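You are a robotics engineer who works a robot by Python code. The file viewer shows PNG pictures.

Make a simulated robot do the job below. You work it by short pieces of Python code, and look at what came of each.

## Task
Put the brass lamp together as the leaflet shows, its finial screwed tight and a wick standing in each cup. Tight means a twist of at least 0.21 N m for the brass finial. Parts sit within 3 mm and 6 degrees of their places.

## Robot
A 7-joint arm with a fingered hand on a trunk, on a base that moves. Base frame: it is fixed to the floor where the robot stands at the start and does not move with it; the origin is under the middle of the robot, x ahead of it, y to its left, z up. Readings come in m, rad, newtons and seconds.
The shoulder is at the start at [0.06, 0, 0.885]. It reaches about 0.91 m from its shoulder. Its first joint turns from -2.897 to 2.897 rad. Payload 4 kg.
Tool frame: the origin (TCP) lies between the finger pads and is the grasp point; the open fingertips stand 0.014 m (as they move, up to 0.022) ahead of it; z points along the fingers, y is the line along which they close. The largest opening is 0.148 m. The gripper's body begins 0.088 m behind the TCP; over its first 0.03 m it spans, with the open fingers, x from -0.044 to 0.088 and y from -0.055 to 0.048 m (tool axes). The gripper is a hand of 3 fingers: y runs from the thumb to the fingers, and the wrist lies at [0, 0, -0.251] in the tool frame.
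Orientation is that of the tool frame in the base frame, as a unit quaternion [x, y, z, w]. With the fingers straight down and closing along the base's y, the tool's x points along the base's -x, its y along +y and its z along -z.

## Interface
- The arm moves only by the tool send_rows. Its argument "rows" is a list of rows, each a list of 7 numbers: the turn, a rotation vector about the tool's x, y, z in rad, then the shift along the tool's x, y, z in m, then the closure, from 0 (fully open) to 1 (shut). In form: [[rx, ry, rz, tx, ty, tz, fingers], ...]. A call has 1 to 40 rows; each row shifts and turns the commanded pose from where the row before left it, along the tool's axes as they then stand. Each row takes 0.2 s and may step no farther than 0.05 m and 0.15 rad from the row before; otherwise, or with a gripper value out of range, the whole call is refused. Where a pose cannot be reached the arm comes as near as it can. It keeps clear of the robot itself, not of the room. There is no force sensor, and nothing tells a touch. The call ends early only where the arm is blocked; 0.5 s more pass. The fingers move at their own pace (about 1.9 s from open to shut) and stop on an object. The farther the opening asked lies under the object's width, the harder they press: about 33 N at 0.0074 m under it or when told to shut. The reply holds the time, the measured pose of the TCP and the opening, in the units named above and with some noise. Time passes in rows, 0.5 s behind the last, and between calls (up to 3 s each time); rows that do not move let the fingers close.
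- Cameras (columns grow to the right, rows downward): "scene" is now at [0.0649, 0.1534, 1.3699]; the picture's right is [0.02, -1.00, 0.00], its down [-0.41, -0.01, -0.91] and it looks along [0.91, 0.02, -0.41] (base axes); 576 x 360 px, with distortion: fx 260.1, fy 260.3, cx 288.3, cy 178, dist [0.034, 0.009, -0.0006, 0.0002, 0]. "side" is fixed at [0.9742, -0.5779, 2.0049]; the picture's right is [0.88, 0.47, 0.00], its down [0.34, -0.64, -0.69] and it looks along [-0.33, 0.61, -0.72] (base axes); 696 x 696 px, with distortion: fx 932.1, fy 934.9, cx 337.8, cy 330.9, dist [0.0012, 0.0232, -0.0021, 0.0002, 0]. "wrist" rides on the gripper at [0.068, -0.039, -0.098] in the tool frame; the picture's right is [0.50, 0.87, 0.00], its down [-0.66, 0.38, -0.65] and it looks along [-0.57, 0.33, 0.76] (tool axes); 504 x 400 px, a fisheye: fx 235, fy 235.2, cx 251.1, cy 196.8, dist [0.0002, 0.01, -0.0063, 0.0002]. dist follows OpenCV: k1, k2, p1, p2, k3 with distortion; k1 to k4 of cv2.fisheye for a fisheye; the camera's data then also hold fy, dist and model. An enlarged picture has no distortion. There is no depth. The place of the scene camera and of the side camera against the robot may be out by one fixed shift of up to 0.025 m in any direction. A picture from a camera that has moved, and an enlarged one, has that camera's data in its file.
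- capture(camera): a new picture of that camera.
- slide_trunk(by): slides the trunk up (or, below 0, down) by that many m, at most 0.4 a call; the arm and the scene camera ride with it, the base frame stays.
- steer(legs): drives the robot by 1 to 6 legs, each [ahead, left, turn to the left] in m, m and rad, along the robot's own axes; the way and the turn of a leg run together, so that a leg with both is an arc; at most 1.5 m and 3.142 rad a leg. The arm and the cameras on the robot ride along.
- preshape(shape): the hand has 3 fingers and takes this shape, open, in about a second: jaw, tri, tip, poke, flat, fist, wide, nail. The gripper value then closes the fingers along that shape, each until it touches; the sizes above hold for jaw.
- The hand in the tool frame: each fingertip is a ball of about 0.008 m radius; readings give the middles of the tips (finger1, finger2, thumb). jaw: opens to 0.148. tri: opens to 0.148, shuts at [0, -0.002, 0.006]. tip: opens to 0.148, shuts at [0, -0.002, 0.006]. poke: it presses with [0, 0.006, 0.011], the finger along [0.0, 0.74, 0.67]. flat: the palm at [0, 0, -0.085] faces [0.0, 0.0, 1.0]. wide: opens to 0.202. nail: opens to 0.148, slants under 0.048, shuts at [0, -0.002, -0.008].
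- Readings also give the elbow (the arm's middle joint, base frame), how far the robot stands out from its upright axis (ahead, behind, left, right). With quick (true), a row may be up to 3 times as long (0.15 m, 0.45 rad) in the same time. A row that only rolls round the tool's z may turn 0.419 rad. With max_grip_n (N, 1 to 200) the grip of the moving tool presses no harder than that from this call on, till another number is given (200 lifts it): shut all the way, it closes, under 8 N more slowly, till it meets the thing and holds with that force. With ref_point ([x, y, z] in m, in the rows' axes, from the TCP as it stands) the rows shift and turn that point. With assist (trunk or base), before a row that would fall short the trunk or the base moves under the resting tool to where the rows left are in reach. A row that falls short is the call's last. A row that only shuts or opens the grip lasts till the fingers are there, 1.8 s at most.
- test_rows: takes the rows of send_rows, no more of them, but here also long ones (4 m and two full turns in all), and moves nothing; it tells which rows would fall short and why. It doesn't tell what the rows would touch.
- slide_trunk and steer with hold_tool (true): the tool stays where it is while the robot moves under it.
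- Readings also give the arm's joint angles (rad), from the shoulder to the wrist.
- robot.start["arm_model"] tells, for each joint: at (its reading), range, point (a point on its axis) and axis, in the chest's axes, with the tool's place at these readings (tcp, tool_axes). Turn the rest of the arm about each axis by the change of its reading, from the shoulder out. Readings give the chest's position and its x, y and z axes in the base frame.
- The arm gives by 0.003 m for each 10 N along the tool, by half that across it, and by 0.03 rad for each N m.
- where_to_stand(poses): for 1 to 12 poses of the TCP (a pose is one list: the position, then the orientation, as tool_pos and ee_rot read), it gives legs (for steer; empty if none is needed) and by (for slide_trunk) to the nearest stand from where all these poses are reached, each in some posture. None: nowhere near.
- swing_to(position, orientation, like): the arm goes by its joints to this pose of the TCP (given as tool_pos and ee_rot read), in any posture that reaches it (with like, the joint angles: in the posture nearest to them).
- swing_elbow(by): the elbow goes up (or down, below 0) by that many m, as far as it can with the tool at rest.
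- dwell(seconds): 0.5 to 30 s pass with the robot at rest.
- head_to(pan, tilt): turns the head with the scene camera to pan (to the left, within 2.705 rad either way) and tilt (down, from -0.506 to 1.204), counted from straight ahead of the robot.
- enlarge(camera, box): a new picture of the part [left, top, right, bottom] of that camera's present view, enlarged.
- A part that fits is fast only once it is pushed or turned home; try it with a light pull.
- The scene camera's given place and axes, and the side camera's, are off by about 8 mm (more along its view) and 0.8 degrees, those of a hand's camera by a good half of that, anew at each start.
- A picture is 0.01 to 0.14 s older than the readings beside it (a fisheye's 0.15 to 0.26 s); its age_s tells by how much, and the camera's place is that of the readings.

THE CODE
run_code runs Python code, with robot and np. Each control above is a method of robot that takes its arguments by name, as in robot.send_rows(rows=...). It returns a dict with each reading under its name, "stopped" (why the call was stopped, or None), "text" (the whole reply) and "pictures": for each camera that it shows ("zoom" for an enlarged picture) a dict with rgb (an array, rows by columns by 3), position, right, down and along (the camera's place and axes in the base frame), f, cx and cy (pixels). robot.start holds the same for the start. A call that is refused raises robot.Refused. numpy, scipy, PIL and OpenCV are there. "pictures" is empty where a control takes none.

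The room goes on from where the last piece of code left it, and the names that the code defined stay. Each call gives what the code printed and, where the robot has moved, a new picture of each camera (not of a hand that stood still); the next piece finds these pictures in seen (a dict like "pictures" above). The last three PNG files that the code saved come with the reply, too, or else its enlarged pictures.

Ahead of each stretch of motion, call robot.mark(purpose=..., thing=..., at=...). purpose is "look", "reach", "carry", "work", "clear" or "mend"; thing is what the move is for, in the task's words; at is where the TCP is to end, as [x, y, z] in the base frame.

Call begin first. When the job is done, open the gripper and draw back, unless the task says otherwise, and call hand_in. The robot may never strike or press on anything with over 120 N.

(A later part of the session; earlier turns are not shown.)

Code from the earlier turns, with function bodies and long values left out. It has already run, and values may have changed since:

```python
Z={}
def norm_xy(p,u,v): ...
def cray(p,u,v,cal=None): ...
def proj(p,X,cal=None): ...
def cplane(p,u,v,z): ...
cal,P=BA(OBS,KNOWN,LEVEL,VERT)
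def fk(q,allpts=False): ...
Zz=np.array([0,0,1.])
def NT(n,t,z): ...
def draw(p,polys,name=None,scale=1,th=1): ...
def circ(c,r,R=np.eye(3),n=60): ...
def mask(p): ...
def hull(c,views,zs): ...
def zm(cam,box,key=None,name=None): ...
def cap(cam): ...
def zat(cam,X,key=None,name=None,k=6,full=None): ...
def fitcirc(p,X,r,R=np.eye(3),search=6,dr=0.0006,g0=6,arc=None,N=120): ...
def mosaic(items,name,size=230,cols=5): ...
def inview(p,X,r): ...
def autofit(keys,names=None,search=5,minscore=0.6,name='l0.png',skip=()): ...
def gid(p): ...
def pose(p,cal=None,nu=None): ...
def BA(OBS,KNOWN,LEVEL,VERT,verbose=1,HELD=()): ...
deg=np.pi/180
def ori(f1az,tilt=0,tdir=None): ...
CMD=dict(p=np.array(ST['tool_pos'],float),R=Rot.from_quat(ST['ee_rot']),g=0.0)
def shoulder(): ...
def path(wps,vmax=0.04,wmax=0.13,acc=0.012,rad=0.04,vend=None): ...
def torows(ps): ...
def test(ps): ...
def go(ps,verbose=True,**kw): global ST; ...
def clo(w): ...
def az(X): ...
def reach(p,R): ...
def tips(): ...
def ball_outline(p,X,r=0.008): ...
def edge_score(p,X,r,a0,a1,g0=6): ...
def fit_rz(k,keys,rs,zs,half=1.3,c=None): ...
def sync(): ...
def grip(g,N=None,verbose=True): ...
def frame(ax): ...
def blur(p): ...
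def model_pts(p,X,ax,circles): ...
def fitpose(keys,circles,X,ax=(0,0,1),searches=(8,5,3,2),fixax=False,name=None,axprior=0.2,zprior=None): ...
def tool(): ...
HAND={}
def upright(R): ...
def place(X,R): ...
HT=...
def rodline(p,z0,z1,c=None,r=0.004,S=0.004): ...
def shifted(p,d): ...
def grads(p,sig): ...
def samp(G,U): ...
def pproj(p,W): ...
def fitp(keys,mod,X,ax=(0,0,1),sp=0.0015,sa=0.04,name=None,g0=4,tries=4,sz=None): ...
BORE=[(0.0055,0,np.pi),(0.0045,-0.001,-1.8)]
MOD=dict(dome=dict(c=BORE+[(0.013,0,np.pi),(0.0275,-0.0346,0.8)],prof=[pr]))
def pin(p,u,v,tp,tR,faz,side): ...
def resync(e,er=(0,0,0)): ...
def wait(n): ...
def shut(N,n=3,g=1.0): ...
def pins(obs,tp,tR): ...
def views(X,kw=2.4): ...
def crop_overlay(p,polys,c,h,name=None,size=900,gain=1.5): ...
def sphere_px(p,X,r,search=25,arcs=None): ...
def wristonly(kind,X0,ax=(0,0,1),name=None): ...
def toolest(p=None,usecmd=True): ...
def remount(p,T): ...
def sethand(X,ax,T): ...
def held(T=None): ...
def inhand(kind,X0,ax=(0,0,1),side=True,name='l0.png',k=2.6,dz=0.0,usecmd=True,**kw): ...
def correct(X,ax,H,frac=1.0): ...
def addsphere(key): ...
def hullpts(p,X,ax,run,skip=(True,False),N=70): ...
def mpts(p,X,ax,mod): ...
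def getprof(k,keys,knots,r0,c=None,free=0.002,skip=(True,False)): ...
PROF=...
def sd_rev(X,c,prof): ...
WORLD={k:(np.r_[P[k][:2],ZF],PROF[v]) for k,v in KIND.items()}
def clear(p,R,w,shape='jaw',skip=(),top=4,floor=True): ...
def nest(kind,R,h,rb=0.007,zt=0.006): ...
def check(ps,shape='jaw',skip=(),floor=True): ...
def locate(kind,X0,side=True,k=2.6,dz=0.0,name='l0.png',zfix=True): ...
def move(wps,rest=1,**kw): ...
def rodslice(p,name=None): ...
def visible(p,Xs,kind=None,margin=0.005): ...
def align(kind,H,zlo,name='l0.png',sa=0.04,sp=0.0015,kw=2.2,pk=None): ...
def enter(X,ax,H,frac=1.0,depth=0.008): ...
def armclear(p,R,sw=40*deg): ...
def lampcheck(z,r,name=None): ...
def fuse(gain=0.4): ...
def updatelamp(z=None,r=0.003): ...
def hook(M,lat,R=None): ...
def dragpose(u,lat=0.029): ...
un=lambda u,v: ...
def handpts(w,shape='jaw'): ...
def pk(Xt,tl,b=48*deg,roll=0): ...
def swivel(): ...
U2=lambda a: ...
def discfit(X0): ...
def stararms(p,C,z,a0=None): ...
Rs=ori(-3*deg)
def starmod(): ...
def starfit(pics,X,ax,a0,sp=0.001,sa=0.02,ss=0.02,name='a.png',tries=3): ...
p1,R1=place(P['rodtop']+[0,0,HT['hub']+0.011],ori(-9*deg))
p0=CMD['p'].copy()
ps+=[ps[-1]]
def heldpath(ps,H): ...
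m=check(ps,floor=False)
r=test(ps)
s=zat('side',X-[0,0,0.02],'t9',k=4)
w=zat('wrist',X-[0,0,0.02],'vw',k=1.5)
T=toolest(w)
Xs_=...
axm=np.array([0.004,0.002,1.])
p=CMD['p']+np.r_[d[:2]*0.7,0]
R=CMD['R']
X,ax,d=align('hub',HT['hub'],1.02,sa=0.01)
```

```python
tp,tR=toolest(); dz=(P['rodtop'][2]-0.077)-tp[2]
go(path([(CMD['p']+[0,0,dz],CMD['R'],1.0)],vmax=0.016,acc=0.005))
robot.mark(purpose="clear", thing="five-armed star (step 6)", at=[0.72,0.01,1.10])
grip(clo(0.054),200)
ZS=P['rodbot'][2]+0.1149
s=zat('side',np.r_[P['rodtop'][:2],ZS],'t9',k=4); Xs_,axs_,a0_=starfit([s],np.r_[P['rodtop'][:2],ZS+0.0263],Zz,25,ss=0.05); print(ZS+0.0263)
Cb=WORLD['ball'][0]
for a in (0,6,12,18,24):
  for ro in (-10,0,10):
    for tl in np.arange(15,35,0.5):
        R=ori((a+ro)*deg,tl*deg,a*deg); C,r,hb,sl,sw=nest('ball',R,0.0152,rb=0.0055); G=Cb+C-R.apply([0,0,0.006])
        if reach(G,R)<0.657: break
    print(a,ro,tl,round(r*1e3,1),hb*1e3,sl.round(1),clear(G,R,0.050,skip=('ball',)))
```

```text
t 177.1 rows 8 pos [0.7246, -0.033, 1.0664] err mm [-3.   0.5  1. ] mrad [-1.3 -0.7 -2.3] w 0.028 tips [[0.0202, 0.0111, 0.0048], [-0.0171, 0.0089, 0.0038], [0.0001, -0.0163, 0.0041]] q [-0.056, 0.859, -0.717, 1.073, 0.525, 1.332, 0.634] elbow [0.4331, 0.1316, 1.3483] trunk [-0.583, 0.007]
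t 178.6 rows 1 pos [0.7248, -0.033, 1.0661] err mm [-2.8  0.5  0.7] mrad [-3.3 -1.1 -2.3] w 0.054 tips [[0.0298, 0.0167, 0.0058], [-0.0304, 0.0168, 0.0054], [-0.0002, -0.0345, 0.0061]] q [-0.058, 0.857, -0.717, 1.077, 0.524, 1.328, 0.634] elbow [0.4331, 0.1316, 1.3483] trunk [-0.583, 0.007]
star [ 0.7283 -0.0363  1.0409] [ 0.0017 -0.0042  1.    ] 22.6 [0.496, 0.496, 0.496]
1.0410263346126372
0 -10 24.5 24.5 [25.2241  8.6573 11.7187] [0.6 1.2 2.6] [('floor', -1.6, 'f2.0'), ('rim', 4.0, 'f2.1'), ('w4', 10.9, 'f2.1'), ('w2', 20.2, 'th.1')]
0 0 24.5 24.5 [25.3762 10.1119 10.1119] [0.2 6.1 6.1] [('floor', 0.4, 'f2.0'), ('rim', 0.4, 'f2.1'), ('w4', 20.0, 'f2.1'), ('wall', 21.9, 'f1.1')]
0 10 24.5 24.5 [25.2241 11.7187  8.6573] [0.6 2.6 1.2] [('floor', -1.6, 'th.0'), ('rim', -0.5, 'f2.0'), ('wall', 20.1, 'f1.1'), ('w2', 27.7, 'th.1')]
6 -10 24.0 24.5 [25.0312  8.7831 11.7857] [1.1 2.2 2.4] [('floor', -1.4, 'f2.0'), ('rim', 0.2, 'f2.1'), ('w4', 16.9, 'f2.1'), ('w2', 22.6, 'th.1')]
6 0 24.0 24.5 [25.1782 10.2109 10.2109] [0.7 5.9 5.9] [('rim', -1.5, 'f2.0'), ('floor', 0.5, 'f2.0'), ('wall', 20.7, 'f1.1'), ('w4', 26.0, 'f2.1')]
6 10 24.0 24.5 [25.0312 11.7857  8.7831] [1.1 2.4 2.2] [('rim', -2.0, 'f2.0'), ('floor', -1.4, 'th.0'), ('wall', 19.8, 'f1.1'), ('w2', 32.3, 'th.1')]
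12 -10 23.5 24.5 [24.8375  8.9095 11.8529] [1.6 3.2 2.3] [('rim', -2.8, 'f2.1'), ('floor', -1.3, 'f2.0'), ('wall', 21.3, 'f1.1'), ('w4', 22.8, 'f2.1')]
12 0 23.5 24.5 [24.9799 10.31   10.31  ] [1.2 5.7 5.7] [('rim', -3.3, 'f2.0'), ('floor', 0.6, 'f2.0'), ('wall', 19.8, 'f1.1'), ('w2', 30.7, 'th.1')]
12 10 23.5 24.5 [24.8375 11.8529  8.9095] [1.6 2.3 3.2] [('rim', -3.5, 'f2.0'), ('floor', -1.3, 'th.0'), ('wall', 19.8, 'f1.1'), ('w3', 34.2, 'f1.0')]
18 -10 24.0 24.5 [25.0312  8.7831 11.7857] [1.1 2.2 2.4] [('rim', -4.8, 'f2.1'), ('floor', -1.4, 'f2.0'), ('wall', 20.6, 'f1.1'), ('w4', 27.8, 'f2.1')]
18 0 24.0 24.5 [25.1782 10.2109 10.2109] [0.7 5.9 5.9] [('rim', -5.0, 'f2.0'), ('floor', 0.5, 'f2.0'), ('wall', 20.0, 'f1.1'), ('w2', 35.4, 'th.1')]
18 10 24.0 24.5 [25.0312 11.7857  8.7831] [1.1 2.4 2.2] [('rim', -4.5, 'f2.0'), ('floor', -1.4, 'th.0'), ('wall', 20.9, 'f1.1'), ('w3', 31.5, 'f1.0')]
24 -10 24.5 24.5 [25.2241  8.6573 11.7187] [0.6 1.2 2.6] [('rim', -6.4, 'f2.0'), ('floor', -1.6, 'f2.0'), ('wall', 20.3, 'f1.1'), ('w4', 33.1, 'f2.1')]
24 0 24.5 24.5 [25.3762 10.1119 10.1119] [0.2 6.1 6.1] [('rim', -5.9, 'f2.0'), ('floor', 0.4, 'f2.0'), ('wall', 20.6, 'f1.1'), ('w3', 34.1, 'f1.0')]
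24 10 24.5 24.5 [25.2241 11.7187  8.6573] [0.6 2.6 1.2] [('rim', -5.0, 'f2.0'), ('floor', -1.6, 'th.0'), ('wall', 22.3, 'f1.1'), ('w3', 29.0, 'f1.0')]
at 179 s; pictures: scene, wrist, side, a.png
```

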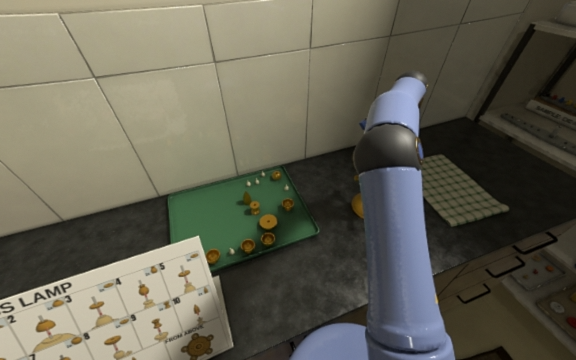

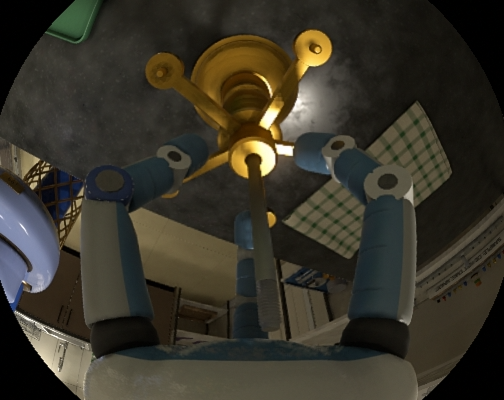

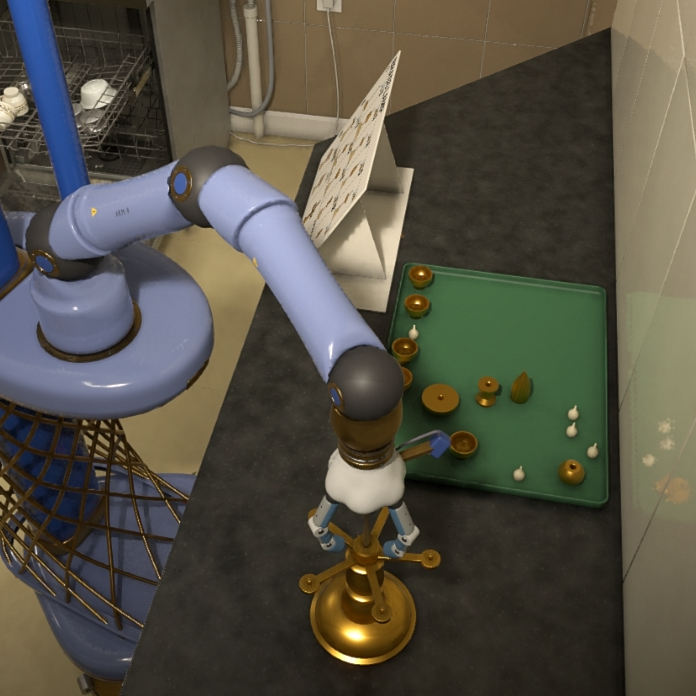

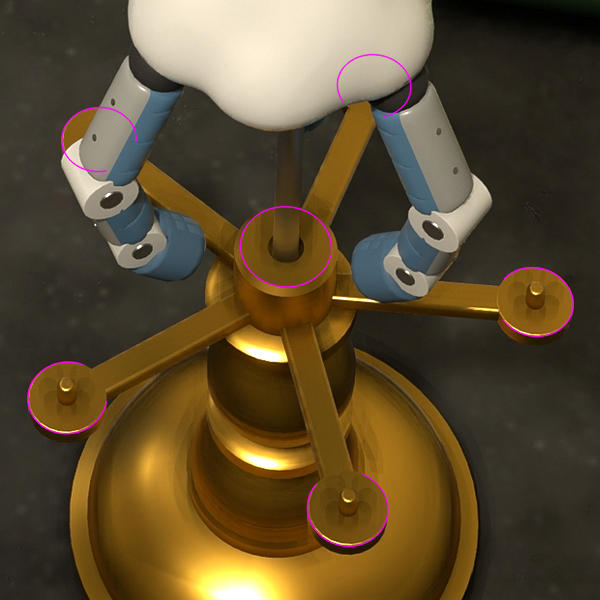

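```python
def setstar(a0):
    global PEG
    PEG=[np.r_[P['rodtop'][:2],ZS]+0.078*U2(a0+72*k) for k in range(5)]
    WORLD['L_hub']=(np.r_[P['rodtop'][:2],ZS],PROF['hub'])
    for k in range(5):
        WORLD['L_pad%d'%k]=(PEG[k],PROF['pad'])
        for j,r in enumerate((0.022,0.032,0.042,0.052,0.062)): WORLD['L_arm%d_%d'%(k,j)]=(np.r_[P['rodtop'][:2],ZS]+r*U2(a0+72*k),[(0.006,0),(0.006,0.0055)])
setstar(22.6)
Rb=ori(-5*deg,25*deg,-3*deg); C,r,hb,sl,sw=nest('ball',Rb,0.0152,rb=0.0055); Gb=Cb+C-Rb.apply([0,0,0.006]); g=clo(0.048); print(hb,sl,reach(Gb,Rb),clear(Gb,Rb,0.048))
up=-Rb.apply(Zz); p0=CMD['p'].copy()
ps=path([(p0+[-0.008,0.035,0.03],CMD['R'],clo(0.054)),(np.array([0.78,0.18,1.085]),ori(-7*deg,14*deg,-3*deg),g),(Gb+up*0.11,Rb,g),(Gb+up*0.03,Rb,g)],vmax=0.04,acc=0.009,rad=0.06); ps+=[ps[-1]]
m=check(ps); r=test(ps+[(Gb,Rb,g)]); assert 'every row' in r['text'] and m>3
robot.mark(purpose="reach", thing="ball (step 7)", at=list(map(float,Gb)))
go(ps); fuse(); X=locate('ball',P['ball'],k=2.6,dz=0.012)
s=zat('side',np.r_[P['rodtop'][:2],ZS],'t9',k=4); Xs_,axs_,a0_=starfit([s],np.r_[P['rodtop'][:2],ZS+0.0263],Zz,23,ss=0.02)
```

```text
[0.0256 0.0097 0.0103] [-0.2796  6.9651  5.5795] 0.6549757575724416 [('floor', 0.0, 'f2.0'), ('rim', 2.8, 'f2.1'), ('ball', 4.9, 'f2.0'), ('w4', 15.2, 'f2.1')]
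rows 18 reach 0.642 [('rod', (13.8, 'palm', 0)), ('ball', (16.8, 'th.0', 16)), ('w4', (18.4, 'f2.1', 16)), ('L_hub', (20.7, 'f2.0', 0)), ('rim', (24.5, 'f2.0', 16))]
every row is in reach
fingertips at the last pose, as now bent (base frame): [[0.932, 0.298, 0.894], [0.882, 0.272, 0.872], [0.888, 0.332, 0.872]]
t 182.3 rows 18 pos [0.884, 0.3013, 0.912] err mm [-3.5 -0.3  0.4] mrad [ 1.5  1.3 -0.2] w 0.047 tips [[0.0277, 0.0163, 0.0068], [-0.0284, 0.0155, 0.0065], [0.0002, -0.0328, 0.0061]] q [-0.478, 1.281, -0.641, 0.759, 0.6, 0.808, 1.192] elbow [0.4669, 0.2744, 1.2151] trunk [-0.583, 0.007]
resync [-2.  -0.9  0.8] [ 1.2  1.  -0.7]
fit [0.9051 0.3    0.892 ] [-0.    -0.001  1.   ] [0.848, 0.848]
seen - map, mm [2.1 0.2 0. ]
star [ 0.7282 -0.0361  1.0404] [ 0.001  -0.0048  1.    ] 22.5 [0.703, 0.703, 0.703]
at 182 s; pictures: scene, wrist, side, l0.png, a.png
```

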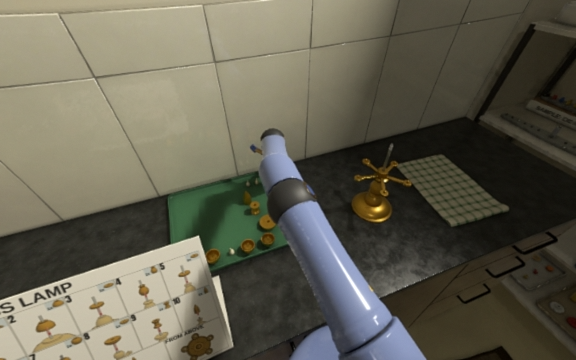

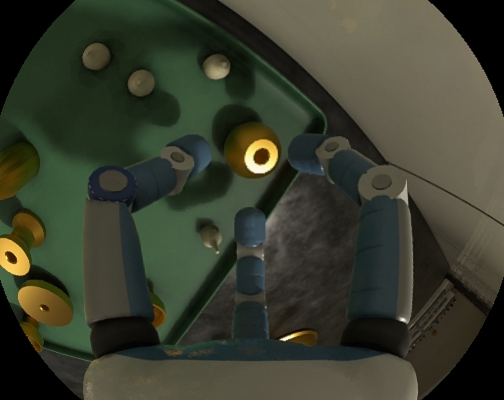

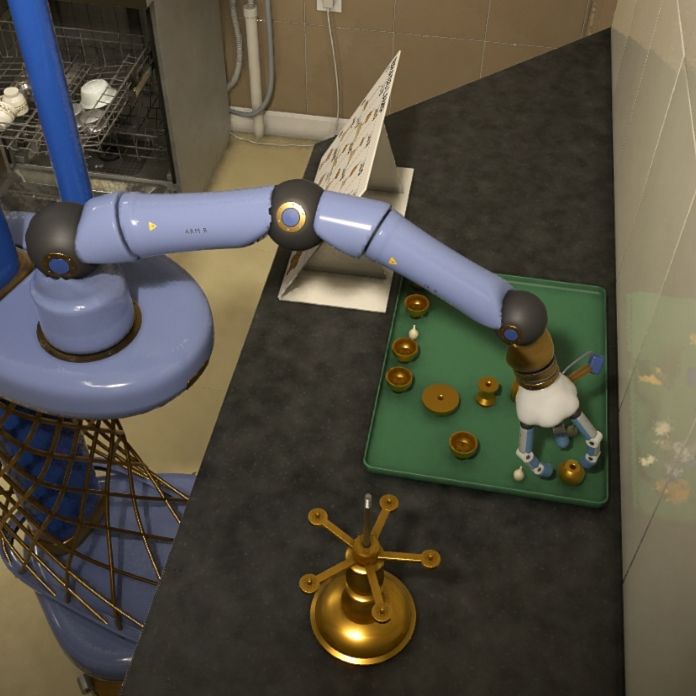

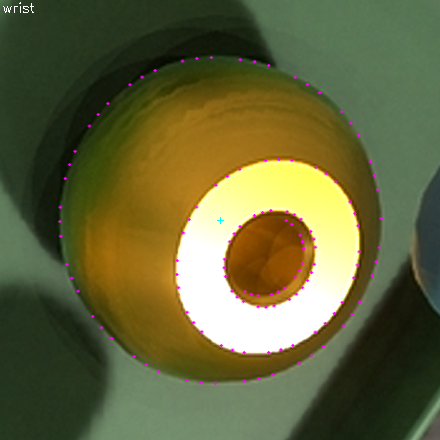

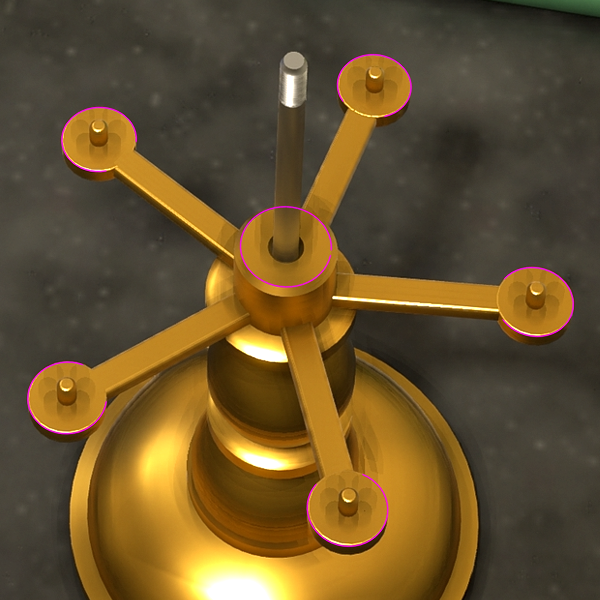

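```python
Cb2=np.array([X[0],0.3004,0.8625]); Gb=Cb2+C-Rb.apply([0,0,0.006]); print(reach(Gb,Rb))
move([(Gb,Rb,g)],vmax=0.009,acc=0.004,rest=0)
shut(33,n=3)
robot.mark(purpose="carry", thing="ball (step 7)", at=[0.728,-0.035,1.07])
move([(CMD['p']+[-0.006,0,0.02],Rb,1.0)],vmax=0.008,acc=0.004)
HAND.update(h=Rb.inv().apply(Cb2+[0,0,HT['ball']]-Gb),a=Rb.inv().apply(Zz)); print(HAND)
X,ax=inhand('ball',*held(),usecmd=True,sp=0.002,sa=0.06,dz=0.012)
```

```text
0.6568361323780594
t 184.0 rows 6 pos [0.9023, 0.3005, 0.8857] err mm [0.1 0.  2.6] mrad [ 1.9 -0.6 -0.1] w 0.0475 tips [[0.0277, 0.0163, 0.0068], [-0.0267, 0.0156, 0.006], [0.0003, -0.0324, 0.0073]] q [-0.398, 1.428, -0.649, 0.499, 0.59, 0.887, 1.267] elbow [0.4786, 0.2529, 1.1688] trunk [-0.583, 0.007]
t 185.1 rows 3 pos [0.9031, 0.3006, 0.8847] err mm [0.9 0.1 1.6] mrad [ 2.3 -0.7 -2. ] w 0.0351 tips [[0.0183, 0.0095, 0.0044], [-0.0215, 0.0131, 0.0052], [-0.0002, -0.0255, 0.0056]] q [-0.396, 1.431, -0.649, 0.497, 0.59, 0.883, 1.267] elbow [0.4807, 0.2512, 1.1642] trunk [-0.583, 0.007]
t 186.2 rows 5 pos [0.8948, 0.3017, 0.9021] err mm [-1.4  1.2 -1. ] mrad [ 2.3 -0.7 -2. ] w 0.035 tips [[0.0183, 0.0095, 0.0044], [-0.0215, 0.0131, 0.0052], [0.0004, -0.0235, 0.0044]] q [-0.442, 1.339, -0.639, 0.649, 0.59, 0.843, 1.222] elbow [0.4732, 0.2647, 1.1954] trunk [-0.583, 0.007]
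{'h': array([ 0.0058,  0.003 , -0.0077]), 'a': array([ 0.3731,  0.1984, -0.9063])}
fit [0.8952 0.3019 0.9129] [-0.029  0.038  0.999] [0.649, 0.649, 0.649, 0.649]
in hand [ 0.004   0.0009 -0.0093] [ 0.366  0.152 -0.918]
at 186 s; pictures: scene, wrist, side, l0.png
```

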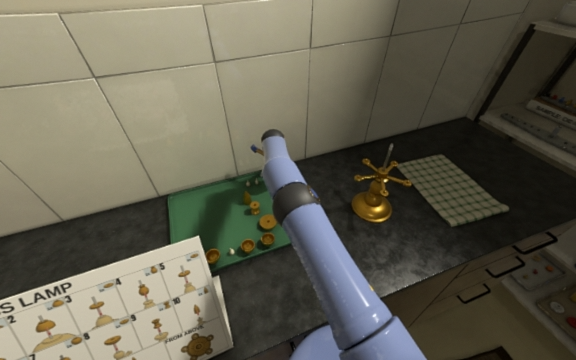

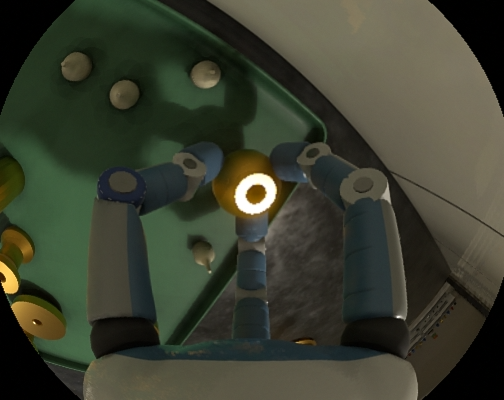

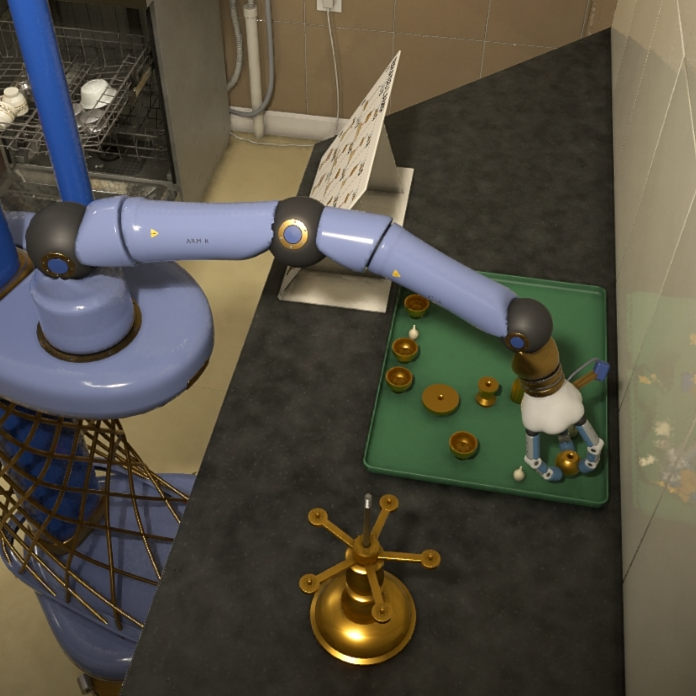

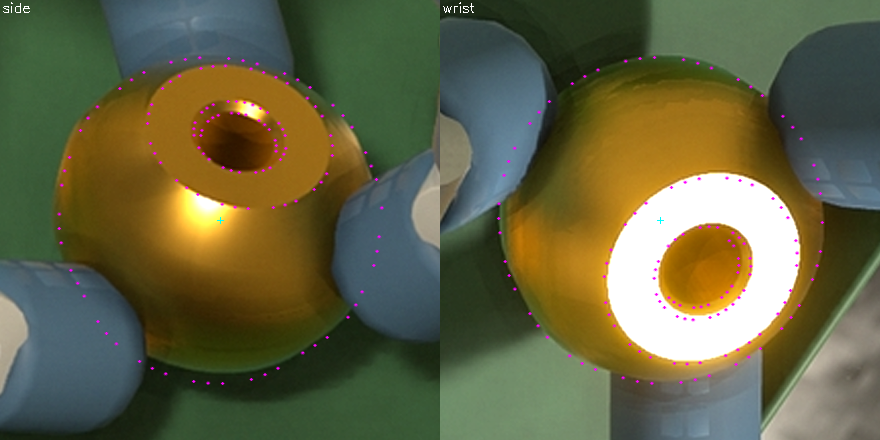

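```python
hs=np.linspace(0,0.0304,13); rb_=0.0188*np.sqrt(1-((hs-0.0152)/0.01875)**2)
MOD['ball']=dict(c=BORE+[(0.011,0,np.pi)],prof=[np.c_[rb_,-hs]],N=90); print(rb_*1e3)
w=Z['vw']; T=toolest(w); w=remount(w,T)
for pics,nm in(([Z['vs']],'a.png'),([w],'b.png'),([Z['vs'],w],'l0.png')): X1,ax1=fitp(pics,MOD['ball'],X,ax,sp=0.001,sa=0.04,name=nm,sz=0.001 if len(pics)>1 else 0.0003)
```

```text
[11.0075 13.8614 15.8179 17.1864 18.1006 18.6276 18.8    18.6276 18.1006 17.1864 15.8179 13.8614 11.0075]
fit [0.8955 0.2946 0.9221] [-0.014  0.058  0.998] [0.614, 0.614, 0.614, 0.613]
fit [0.8958 0.3029 0.9145] [-0.013  0.049  0.999] [0.781, 0.781, 0.78, 0.771]
fit [0.8952 0.3018 0.913 ] [-0.034  0.058  0.998] [0.653, 0.653, 0.653, 0.653]
at 186 s; pictures: a.png, b.png, l0.png
```

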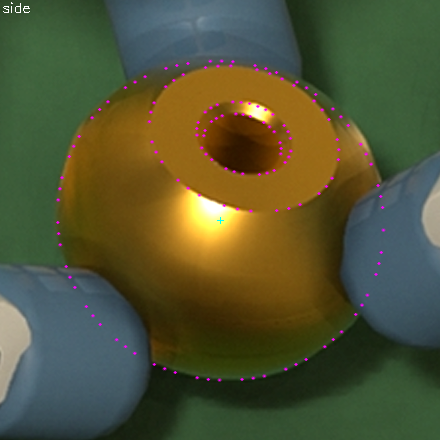

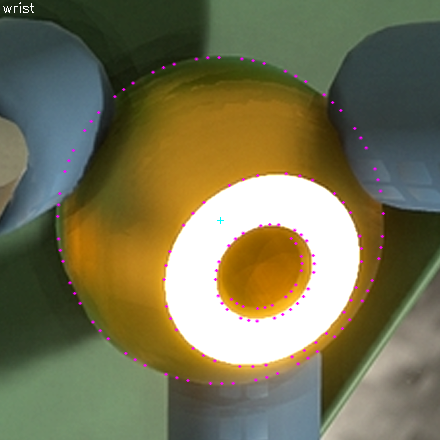

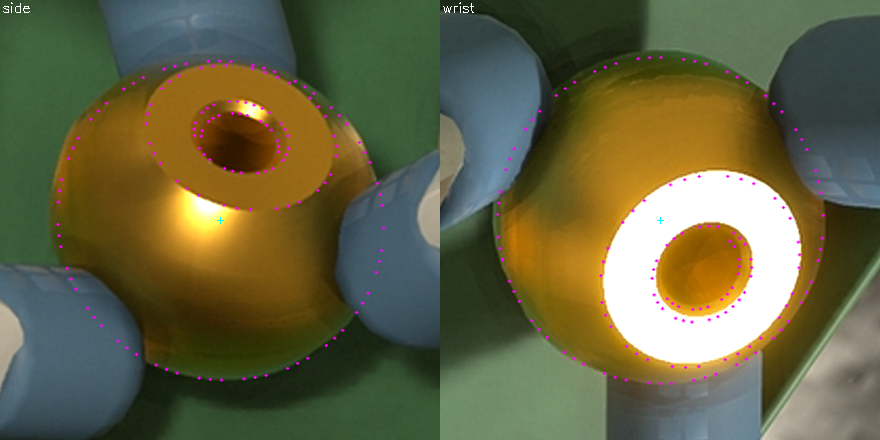

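```python
rb_=0.01895*np.sqrt(1-((hs-0.0152)/0.0187)**2); MOD['ball']['prof']=[np.c_[rb_,-hs]]
axm=np.array([-0.014,0.052,1.]); axm/=np.linalg.norm(axm); sethand(np.array([0.8955,0.3024,0.9137]),axm,T); del WORLD['ball']
ph=-25*deg; p1,R1=place(P['rodtop']+[0,0,HT['ball']+0.010],ori(ph,25*deg,ph)); p0=CMD['p'].copy()
ps=path([(p0+[-0.03,-0.005,0.10],upright(Rb),1.0,0.026),(np.array([0.77,0.10,p1[2]+0.003]),upright(ori(-18*deg,25*deg,-18*deg)),1.0),(p1,R1,1.0)],vmax=0.036,acc=0.006,rad=0.07); ps+=[ps[-1]]
print(heldpath(ps,HT['ball']))
m=check(ps,floor=False); r=test(ps); assert 'every row' in r['text'] and m>5
assert all(dz>0.007 for dd,dz in heldpath(ps,HT['ball']) if dd<0.06)
go(ps)
X,ax,d=align('ball',HT['ball'],1.045,sa=0.02)
```

```text
in hand [ 0.0048  0.0007 -0.0099] [ 0.384  0.145 -0.912]
[(0.376, -0.253), (0.374, -0.242), (0.371, -0.226), (0.367, -0.205), (0.361, -0.182), (0.351, -0.161), (0.334, -0.14), (0.309, -0.118), (0.281, -0.097), (0.254, -0.075), (0.226, -0.053), (0.199, -0.032), (0.171, -0.012), (0.141, 0.002), (0.109, 0.01), (0.077, 0.012), (0.05, 0.011), (0.029, 0.011), (0.014, 0.01), (0.004, 0.01), (0.0, 0.01), (0.0, 0.01)]
rows 22 reach 0.6484 [('rod', (14.0, 'f2.0', 19)), ('rim', (30.1, 'f2.1', 0)), ('w4', (33.2, 'f2.1', 0)), ('wall', (37.5, 'cam', 0)), ('w3', (42.4, 'th.1', 0))]
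every row is in reach
fingertips at the last pose, as now bent (base frame): [[0.745, -0.045, 1.175], [0.709, -0.051, 1.16], [0.727, -0.013, 1.163]]
t 190.7 rows 22 pos [0.7262, -0.0353, 1.171] err mm [-0.8  0.7 -0.4] mrad [-3.4  1.8 -1.8] w 0.0356 tips [[0.0183, 0.0095, 0.0044], [-0.0209, 0.0118, 0.0052], [0.0004, -0.0235, 0.0044]] q [-0.257, 0.527, -0.846, 1.407, 0.538, 0.981, 0.846] elbow [0.3512, 0.1656, 1.4284] trunk [-0.583, 0.007]
rod in wrist to z 1.049 [0.75 2.95 3.75]
fit [ 0.7248 -0.0341  1.1799] [ 0.003 -0.004  1.   ] [0.597, 0.597, 0.597, 0.597]
rod top - bore mouth, mm [ 2.8 -1.1 -7.6]  pred [ 0.7271 -0.0347  1.1819]
in hand [ 0.0017 -0.     -0.009 ] [ 0.385  0.152 -0.91 ]
at 191 s; pictures: scene, wrist, side, l0.png
```

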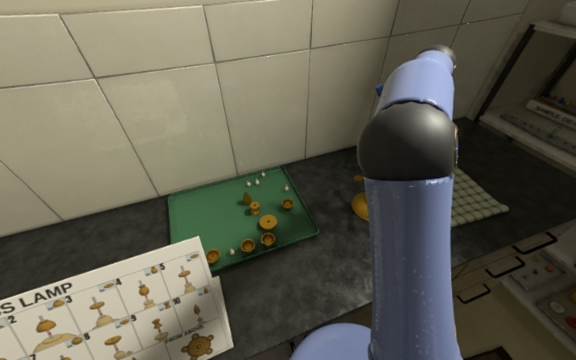

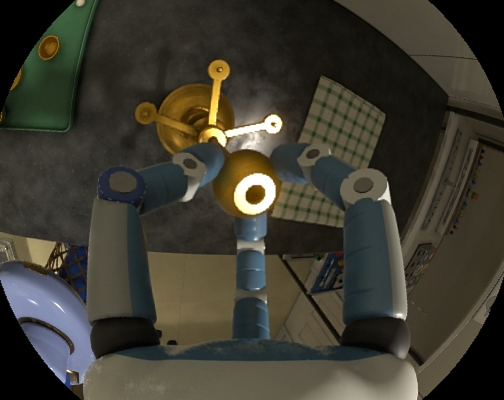

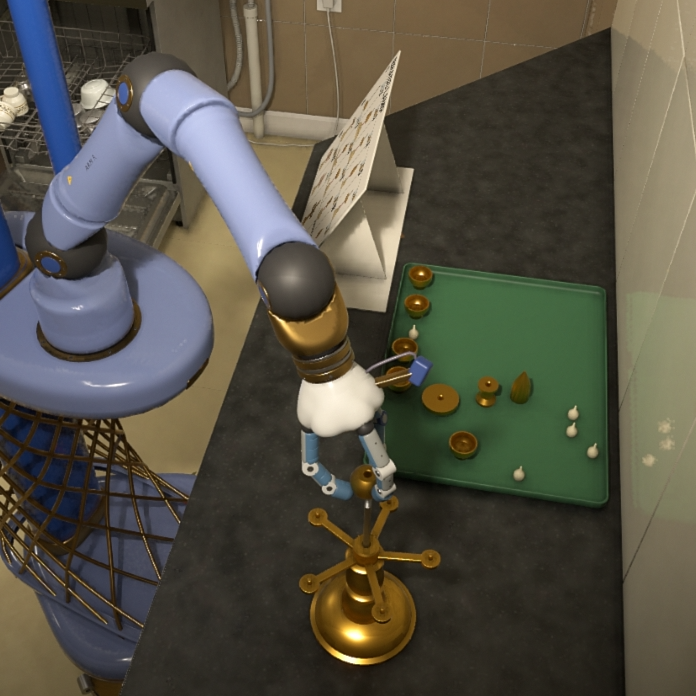

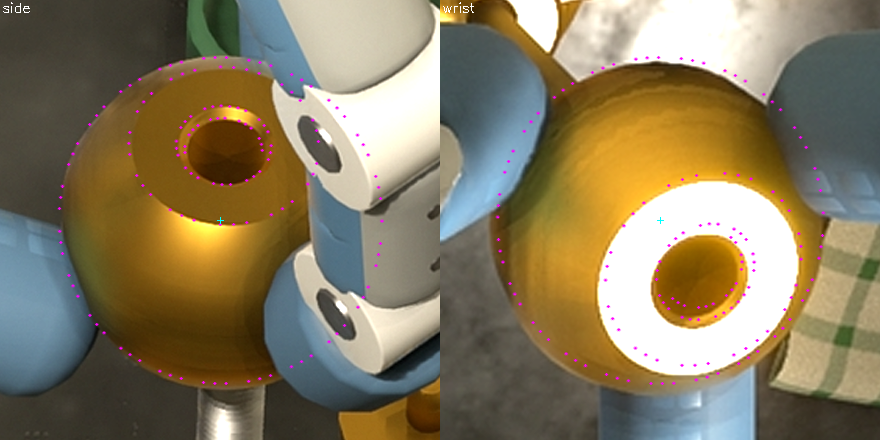

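```python
s=Z['vs']; w=Z['vw']; T=toolest(w); w=remount(w,T)
Xw,axw=fitp([w],MOD['ball'],held()[0],Zz,sp=0.001,sa=0.02,name='b.png',sz=0.0005)
Xs1,axs1=fitp([s],MOD['ball'],X,Zz,sp=0.001,sa=0.02,sz=0.0002)
o,_=pose(s); 
for z in(1.180,1.181,1.182,1.183): print(z,o+(Xs1-o)*(z-o[2])/(Xs1[2]-o[2]))
STAR=np.array([0.7280,-0.0358,1.0404])
w2=remount(zat('wrist',STAR,'w60',k=2.4),T); Xs_,axs_,a0_=starfit([w2],STAR,Zz,22.5,sp=0.002,sa=0.006,ss=0.006)
print(Xs_-STAR)
```

```text
fit [ 0.7273 -0.0344  1.1818] [0.002 0.026 1.   ] [0.822, 0.822, 0.822, 0.806]
fit [ 0.7256 -0.0352  1.1819] [ 0.012 -0.006  1.   ] [0.576, 0.576, 0.576, 0.576]
1.18 [ 0.7251 -0.034   1.18  ]
1.181 [ 0.7254 -0.0347  1.181 ]
1.182 [ 0.7257 -0.0353  1.182 ]
1.183 [ 0.726 -0.036  1.183]
star [ 0.7287 -0.0386  1.0384] [ 0.0074 -0.001   1.    ] 22.4 [0.58, 0.58, 0.58]
[ 0.0007 -0.0028 -0.002 ]
at 191 s; pictures: b.png, a.png
```

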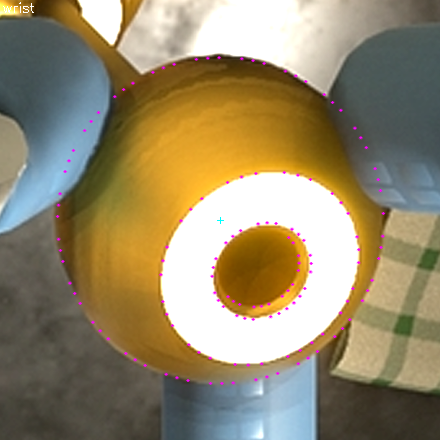

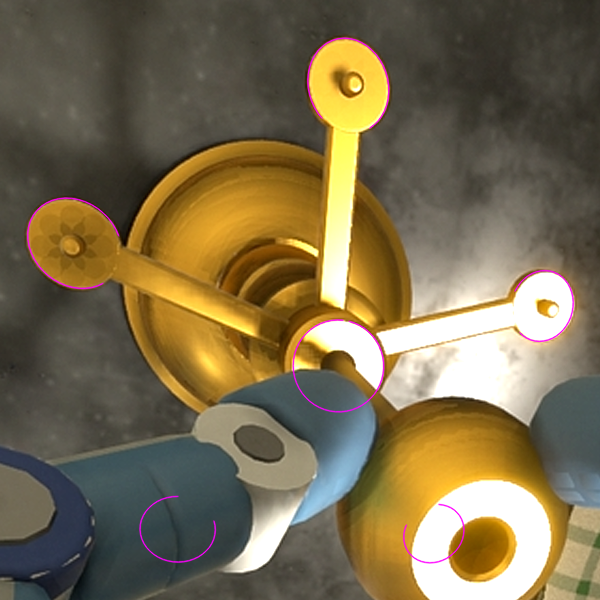

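```python
X=np.array([0.7253,-0.0343,1.1807]); ax=np.array([0.005,0.008,1.0]); ax/=np.linalg.norm(ax)
enter(X+[0.0003,0,0],ax,HT['ball'],1.0,0.007)
sethand(Xw,ax,T)
s,w=views(held()[0]-[0,0,0.015],2.2); T=toolest(w); w=remount(w,T)
Xw,axw=fitp([w],MOD['ball'],held()[0],Zz,sp=0.001,sa=0.02,name='b.png',sz=0.0005)
Xs1,axs1=fitp([s],MOD['ball'],Xw,Zz,sp=0.001,sa=0.02,sz=0.0002,name='l0.png')
o,_=pose(s); 
for z in Xw[2]+np.array([-0.002,-0.001,0,0.001]): print(o+(Xs1-o)*(z-o[2])/(Xs1[2]-o[2]))
w2=remount(zat('wrist',STAR,'w60',k=2.4),T); Xs_,axs_,a0_=starfit([w2],STAR,Zz,22.5,sp=0.002,sa=0.006,ss=0.006); print(Xs_-STAR)
```

```text
t 192.0 rows 6 pos [0.728, -0.0374, 1.1567] err mm [-1.  -0.7  0.7] mrad [-4.8 -1.  -2.1] w 0.0355 tips [[0.0183, 0.0095, 0.0044], [-0.0197, 0.0127, 0.0038], [0.0004, -0.0235, 0.0044]] q [-0.255, 0.543, -0.85, 1.435, 0.581, 0.948, 0.815] elbow [0.3563, 0.1661, 1.4221] trunk [-0.583, 0.007]
in hand [ 0.0047  0.0006 -0.0097] [ 0.389  0.14  -0.911]
fit [ 0.7289 -0.0373  1.1648] [-0.012 -0.057  0.998] [0.806, 0.806, 0.806, 0.806]
fit [ 0.7284 -0.0365  1.1669] [ 0.019 -0.006  1.   ] [0.559, 0.559, 0.559, 0.559]
[ 0.7272 -0.034   1.1628]
[ 0.7275 -0.0346  1.1638]
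[ 0.7278 -0.0352  1.1648]
[ 0.7281 -0.0359  1.1658]
star [ 0.7296 -0.036   1.0391] [0.0252 0.0185 0.9995] 22.7 [0.58, 0.58, 0.579]
[ 0.0016 -0.0002 -0.0013]
at 192 s; pictures: scene, wrist, side, b.png, l0.png, a.png
```

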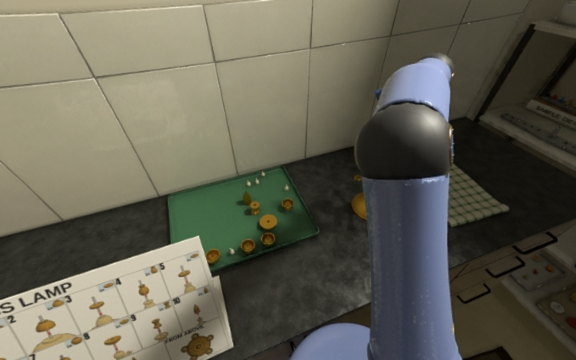

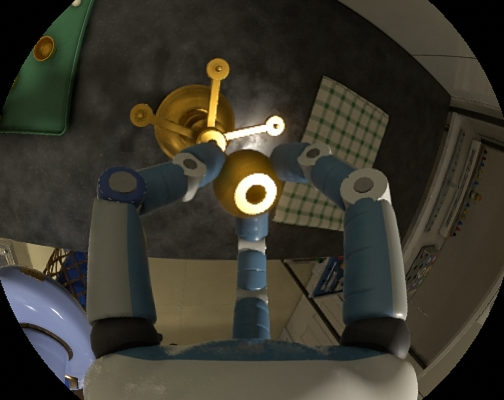

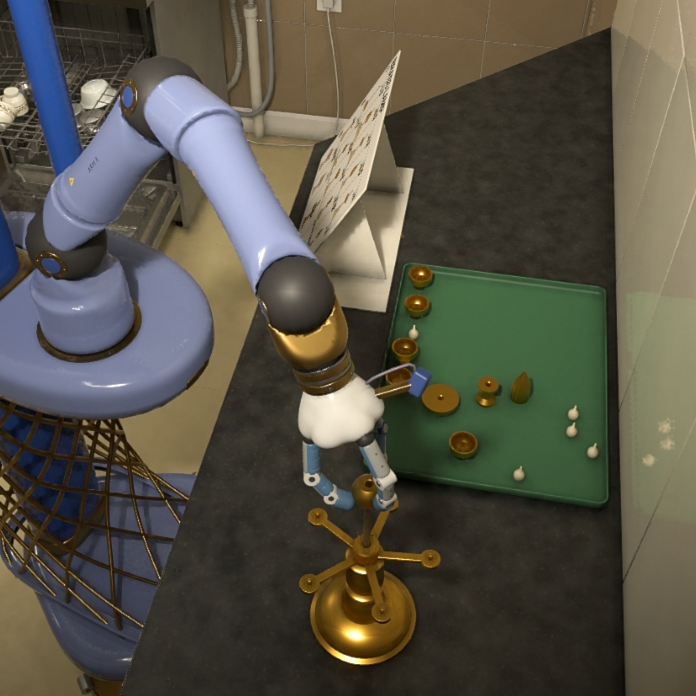

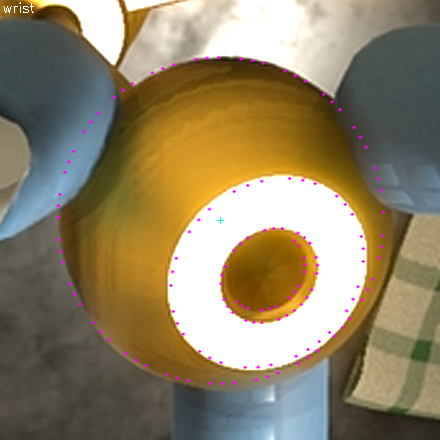

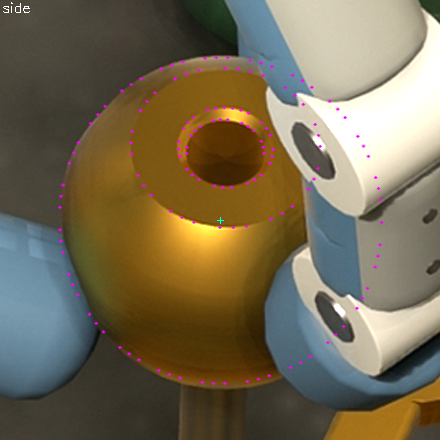

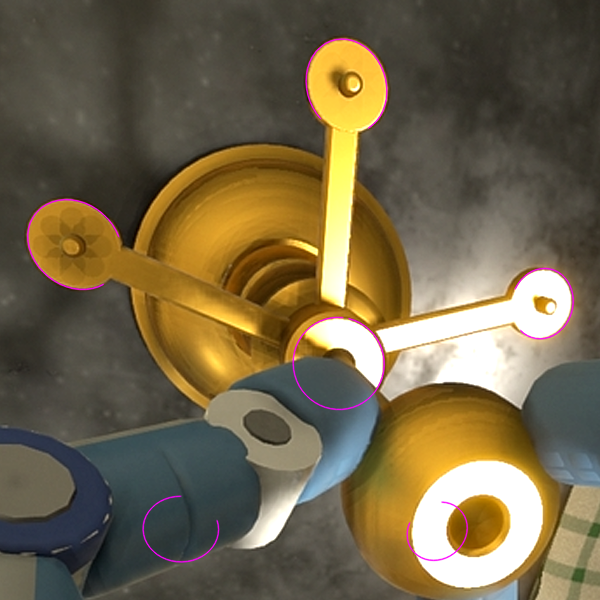

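```python
T=toolest(); need=(1.1648-HT['ball'])-1.0404; print(need)
for dz in np.arange(0.07,0.097,0.004):
    print(round(dz,3),clear(T[0]-[0,0,dz],T[1],0.035),clear(T[0]-[0,0,dz],T[1],0.056,top=2))
Cd_=WORLD['dish'][0]
for f in range(-60,61,10):
    R=ori(f*deg); print(f,clear(Cd_+[0,0,0.014+0.006],R,0.07,skip=('dish',),floor=False,top=3))
```

```text
0.09400000000000008
0.07 [('rod', 10.6, 'th.0'), ('L_hub', 26.3, 'f2.0'), ('L_arm3_0', 45.6, 'f2.0'), ('L_arm3_1', 45.8, 'f2.0')] [('rod', 15.2, 'f1.2'), ('L_hub', 28.0, 'f2.0')]
0.074 [('rod', 8.4, 'f1.2'), ('L_hub', 22.4, 'f2.0'), ('L_arm3_0', 41.6, 'f2.0'), ('L_arm3_1', 41.8, 'f2.0')] [('rod', 12.2, 'f1.2'), ('L_hub', 24.7, 'f2.0')]
0.078 [('rod', 6.1, 'f1.2'), ('L_hub', 18.7, 'f2.0'), ('L_arm3_0', 37.6, 'f2.0'), ('L_arm3_1', 37.8, 'f2.0')] [('rod', 8.7, 'f1.2'), ('L_hub', 21.6, 'f2.0')]
0.082 [('rod', 3.0, 'f1.2'), ('L_hub', 15.0, 'f2.0'), ('L_arm3_0', 33.6, 'f2.0'), ('L_arm3_1', 33.8, 'f2.0')] [('rod', 5.6, 'f1.2'), ('L_hub', 18.8, 'f2.0')]
0.086 [('rod', 0.3, 'f1.2'), ('L_hub', 11.5, 'f2.0'), ('L_arm3_0', 29.6, 'f2.0'), ('L_arm3_1', 29.8, 'f2.0')] [('rod', 2.9, 'f1.2'), ('L_hub', 16.0, 'f2.0')]
0.09 [('rod', -1.2, 'f1.2'), ('L_hub', 8.1, 'f2.0'), ('L_arm3_0', 25.6, 'f2.0'), ('L_arm3_1', 25.9, 'f2.0')] [('rod', 0.3, 'f1.2'), ('L_hub', 13.5, 'f2.0')]
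0.094 [('rod', -4.0, 'f1.2'), ('L_hub', 5.2, 'f2.0'), ('L_arm3_0', 21.6, 'f2.0'), ('L_arm3_1', 21.9, 'f2.0')] [('rod', -3.0, 'f1.2'), ('L_hub', 11.5, 'f2.0')]
-60 [('cupD', -10.2, 'f2.0'), ('spool', 5.7, 'th.1'), ('cupE', 14.6, 'f1.1')]
-50 [('cupD', -7.8, 'f2.1'), ('cupE', 11.6, 'f1.1'), ('spool', 15.3, 'th.1')]
-40 [('cupD', -1.6, 'f2.1'), ('cupE', 12.2, 'f1.1'), ('spool', 25.1, 'th.1')]
-30 [('cupD', 7.4, 'f2.1'), ('cupE', 16.4, 'f1.1'), ('spool', 34.8, 'th.1')]
-20 [('cupD', 17.0, 'f2.1'), ('cupE', 23.3, 'f1.1'), ('spool', 38.1, 'f1.1')]
-10 [('cupD', 26.6, 'f2.1'), ('spool', 28.6, 'f1.1'), ('cupE', 31.8, 'f1.1')]
0 [('spool', 18.8, 'f1.1'), ('cupD', 33.8, 'th.1'), ('cupC', 34.9, 'th.1')]
10 [('spool', 9.0, 'f1.1'), ('cupD', 24.3, 'th.1'), ('cupC', 28.9, 'th.1')]
20 [('spool', 0.1, 'f1.1'), ('cupD', 14.7, 'th.1'), ('cupC', 25.6, 'th.1')]
30 [('spool', -6.4, 'f1.1'), ('cupD', 5.2, 'th.1'), ('cupC', 25.6, 'th.1')]
40 [('spool', -7.6, 'f1.1'), ('cupD', -3.5, 'th.1'), ('cupE', 28.7, 'f2.1')]
50 [('cupD', -8.1, 'th.0'), ('spool', -2.6, 'f1.1'), ('cupE', 20.7, 'f2.1')]
60 [('cupD', -10.2, 'th.0'), ('spool', 5.7, 'f1.1'), ('cupE', 14.6, 'f2.1')]
at 192 s; pictures: none, as the robot has not moved
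```

```python
go(path([(CMD['p']+[0,0,-0.078],CMD['R'],1.0)],vmax=0.016,acc=0.005))
robot.mark(purpose="clear", thing="ball (step 7)", at=[0.72,0.0,1.12])
grip(clo(0.054),200)
ZS=1.0404-0.0263; setstar(22.5)
WORLD['L_ball']=(np.r_[P['rodtop'][:2],1.0404],PROF['ball'])
Rd_=ori(-10*deg); Gd=np.r_[Cd_[:2],0.8628+0.0135+0.006]; g=clo(0.068); p0=CMD['p'].copy()
ps=path([(p0+[-0.002,0.002,0.04],CMD['R'],clo(0.056),0.02),(p0+[-0.01,0.085,0.04],ori(-22*deg,20*deg,-22*deg),g),(Gd+[0,-0.02,0.12],Rd_,g),(Gd+[0,0,0.026],Rd_,g)],vmax=0.04,acc=0.009,rad=0.05); ps+=[ps[-1]]
m=check(ps); r=test(ps+[(Gd,Rd_,g)]); assert 'every row' in r['text'] and m>3
robot.mark(purpose="reach", thing="dish (step 8)", at=list(map(float,Gd)))
go(ps); fuse()
MOD['dish']=dict(c=BORE+[(0.029,0,np.pi),(0.029,-0.008,1.2)])
X=locate('dish',P['dish'],k=2.2)
it=[lampcheck(1.0404+0.0304,0.011),lampcheck(P['rodtop'][2],0.003)]; mosaic(it,'l1.png',size=400,cols=2)
```

```text
t 193.9 rows 8 pos [0.7271, -0.0355, 1.0784] err mm [-1.9  1.2  0.4] mrad [-4.8 -1.  -2.1] w 0.0355 tips [[0.0183, 0.0095, 0.0044], [-0.0211, 0.0121, 0.0051], [0.0004, -0.0235, 0.0044]] q [-0.218, 0.599, -0.763, 1.581, 0.665, 0.752, 0.723] elbow [0.3744, 0.1648, 1.4123] trunk [-0.583, 0.007]
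t 195.1 rows 1 pos [0.7287, -0.0368, 1.0784] err mm [-0.3 -0.1  0.4] mrad [-4.8 -1.  -2.1] w 0.0538 tips [[0.0289, 0.0168, 0.006], [-0.0296, 0.0179, 0.0061], [0.0001, -0.0344, 0.0041]] q [-0.218, 0.599, -0.764, 1.581, 0.663, 0.752, 0.724] elbow [0.3744, 0.1648, 1.4123] trunk [-0.583, 0.007]
rows 19 reach 0.5535 [('L_ball', (9.0, 'f2.0', 0)), ('rod', (14.6, 'f1.2', 0)), ('dish', (15.3, 'f2.0', 17)), ('L_hub', (27.9, 'f2.0', 0)), ('cupD', (29.5, 'f2.0', 17))]
every row is in reach
fingertips at the last pose, as now bent (base frame): [[0.708, 0.333, 0.876], [0.653, 0.312, 0.876], [0.664, 0.371, 0.877]]
t 199.3 rows 19 pos [0.6771, 0.3398, 0.9104] err mm [0.9 0.6 2.1] mrad [ 2.3 -1.6  0.6] w 0.0673 tips [[0.0363, 0.0209, 0.006], [-0.0369, 0.021, 0.0063], [0.0, -0.0422, 0.006]] q [-0.744, 0.963, -0.628, 1.4, 0.623, 0.979, 1.189] elbow [0.3899, 0.3236, 1.3146] trunk [-0.583, 0.007]
resync [0.3 0.7 1.5] [ 2.1 -0.6  1.4]
fit [0.6756 0.3388 0.88  ] [-0.    -0.001  1.   ] [0.829, 0.829]
seen - map, mm [0.5 0.9 0. ]
z 1.0708 side offset mm 0.06 as height mm -3.27 score 0.55
z 1.1419 side offset mm -0.06 as height mm -1.64 score 0.82
at 199 s; pictures: scene, wrist, side, l0.png, l1.png
```

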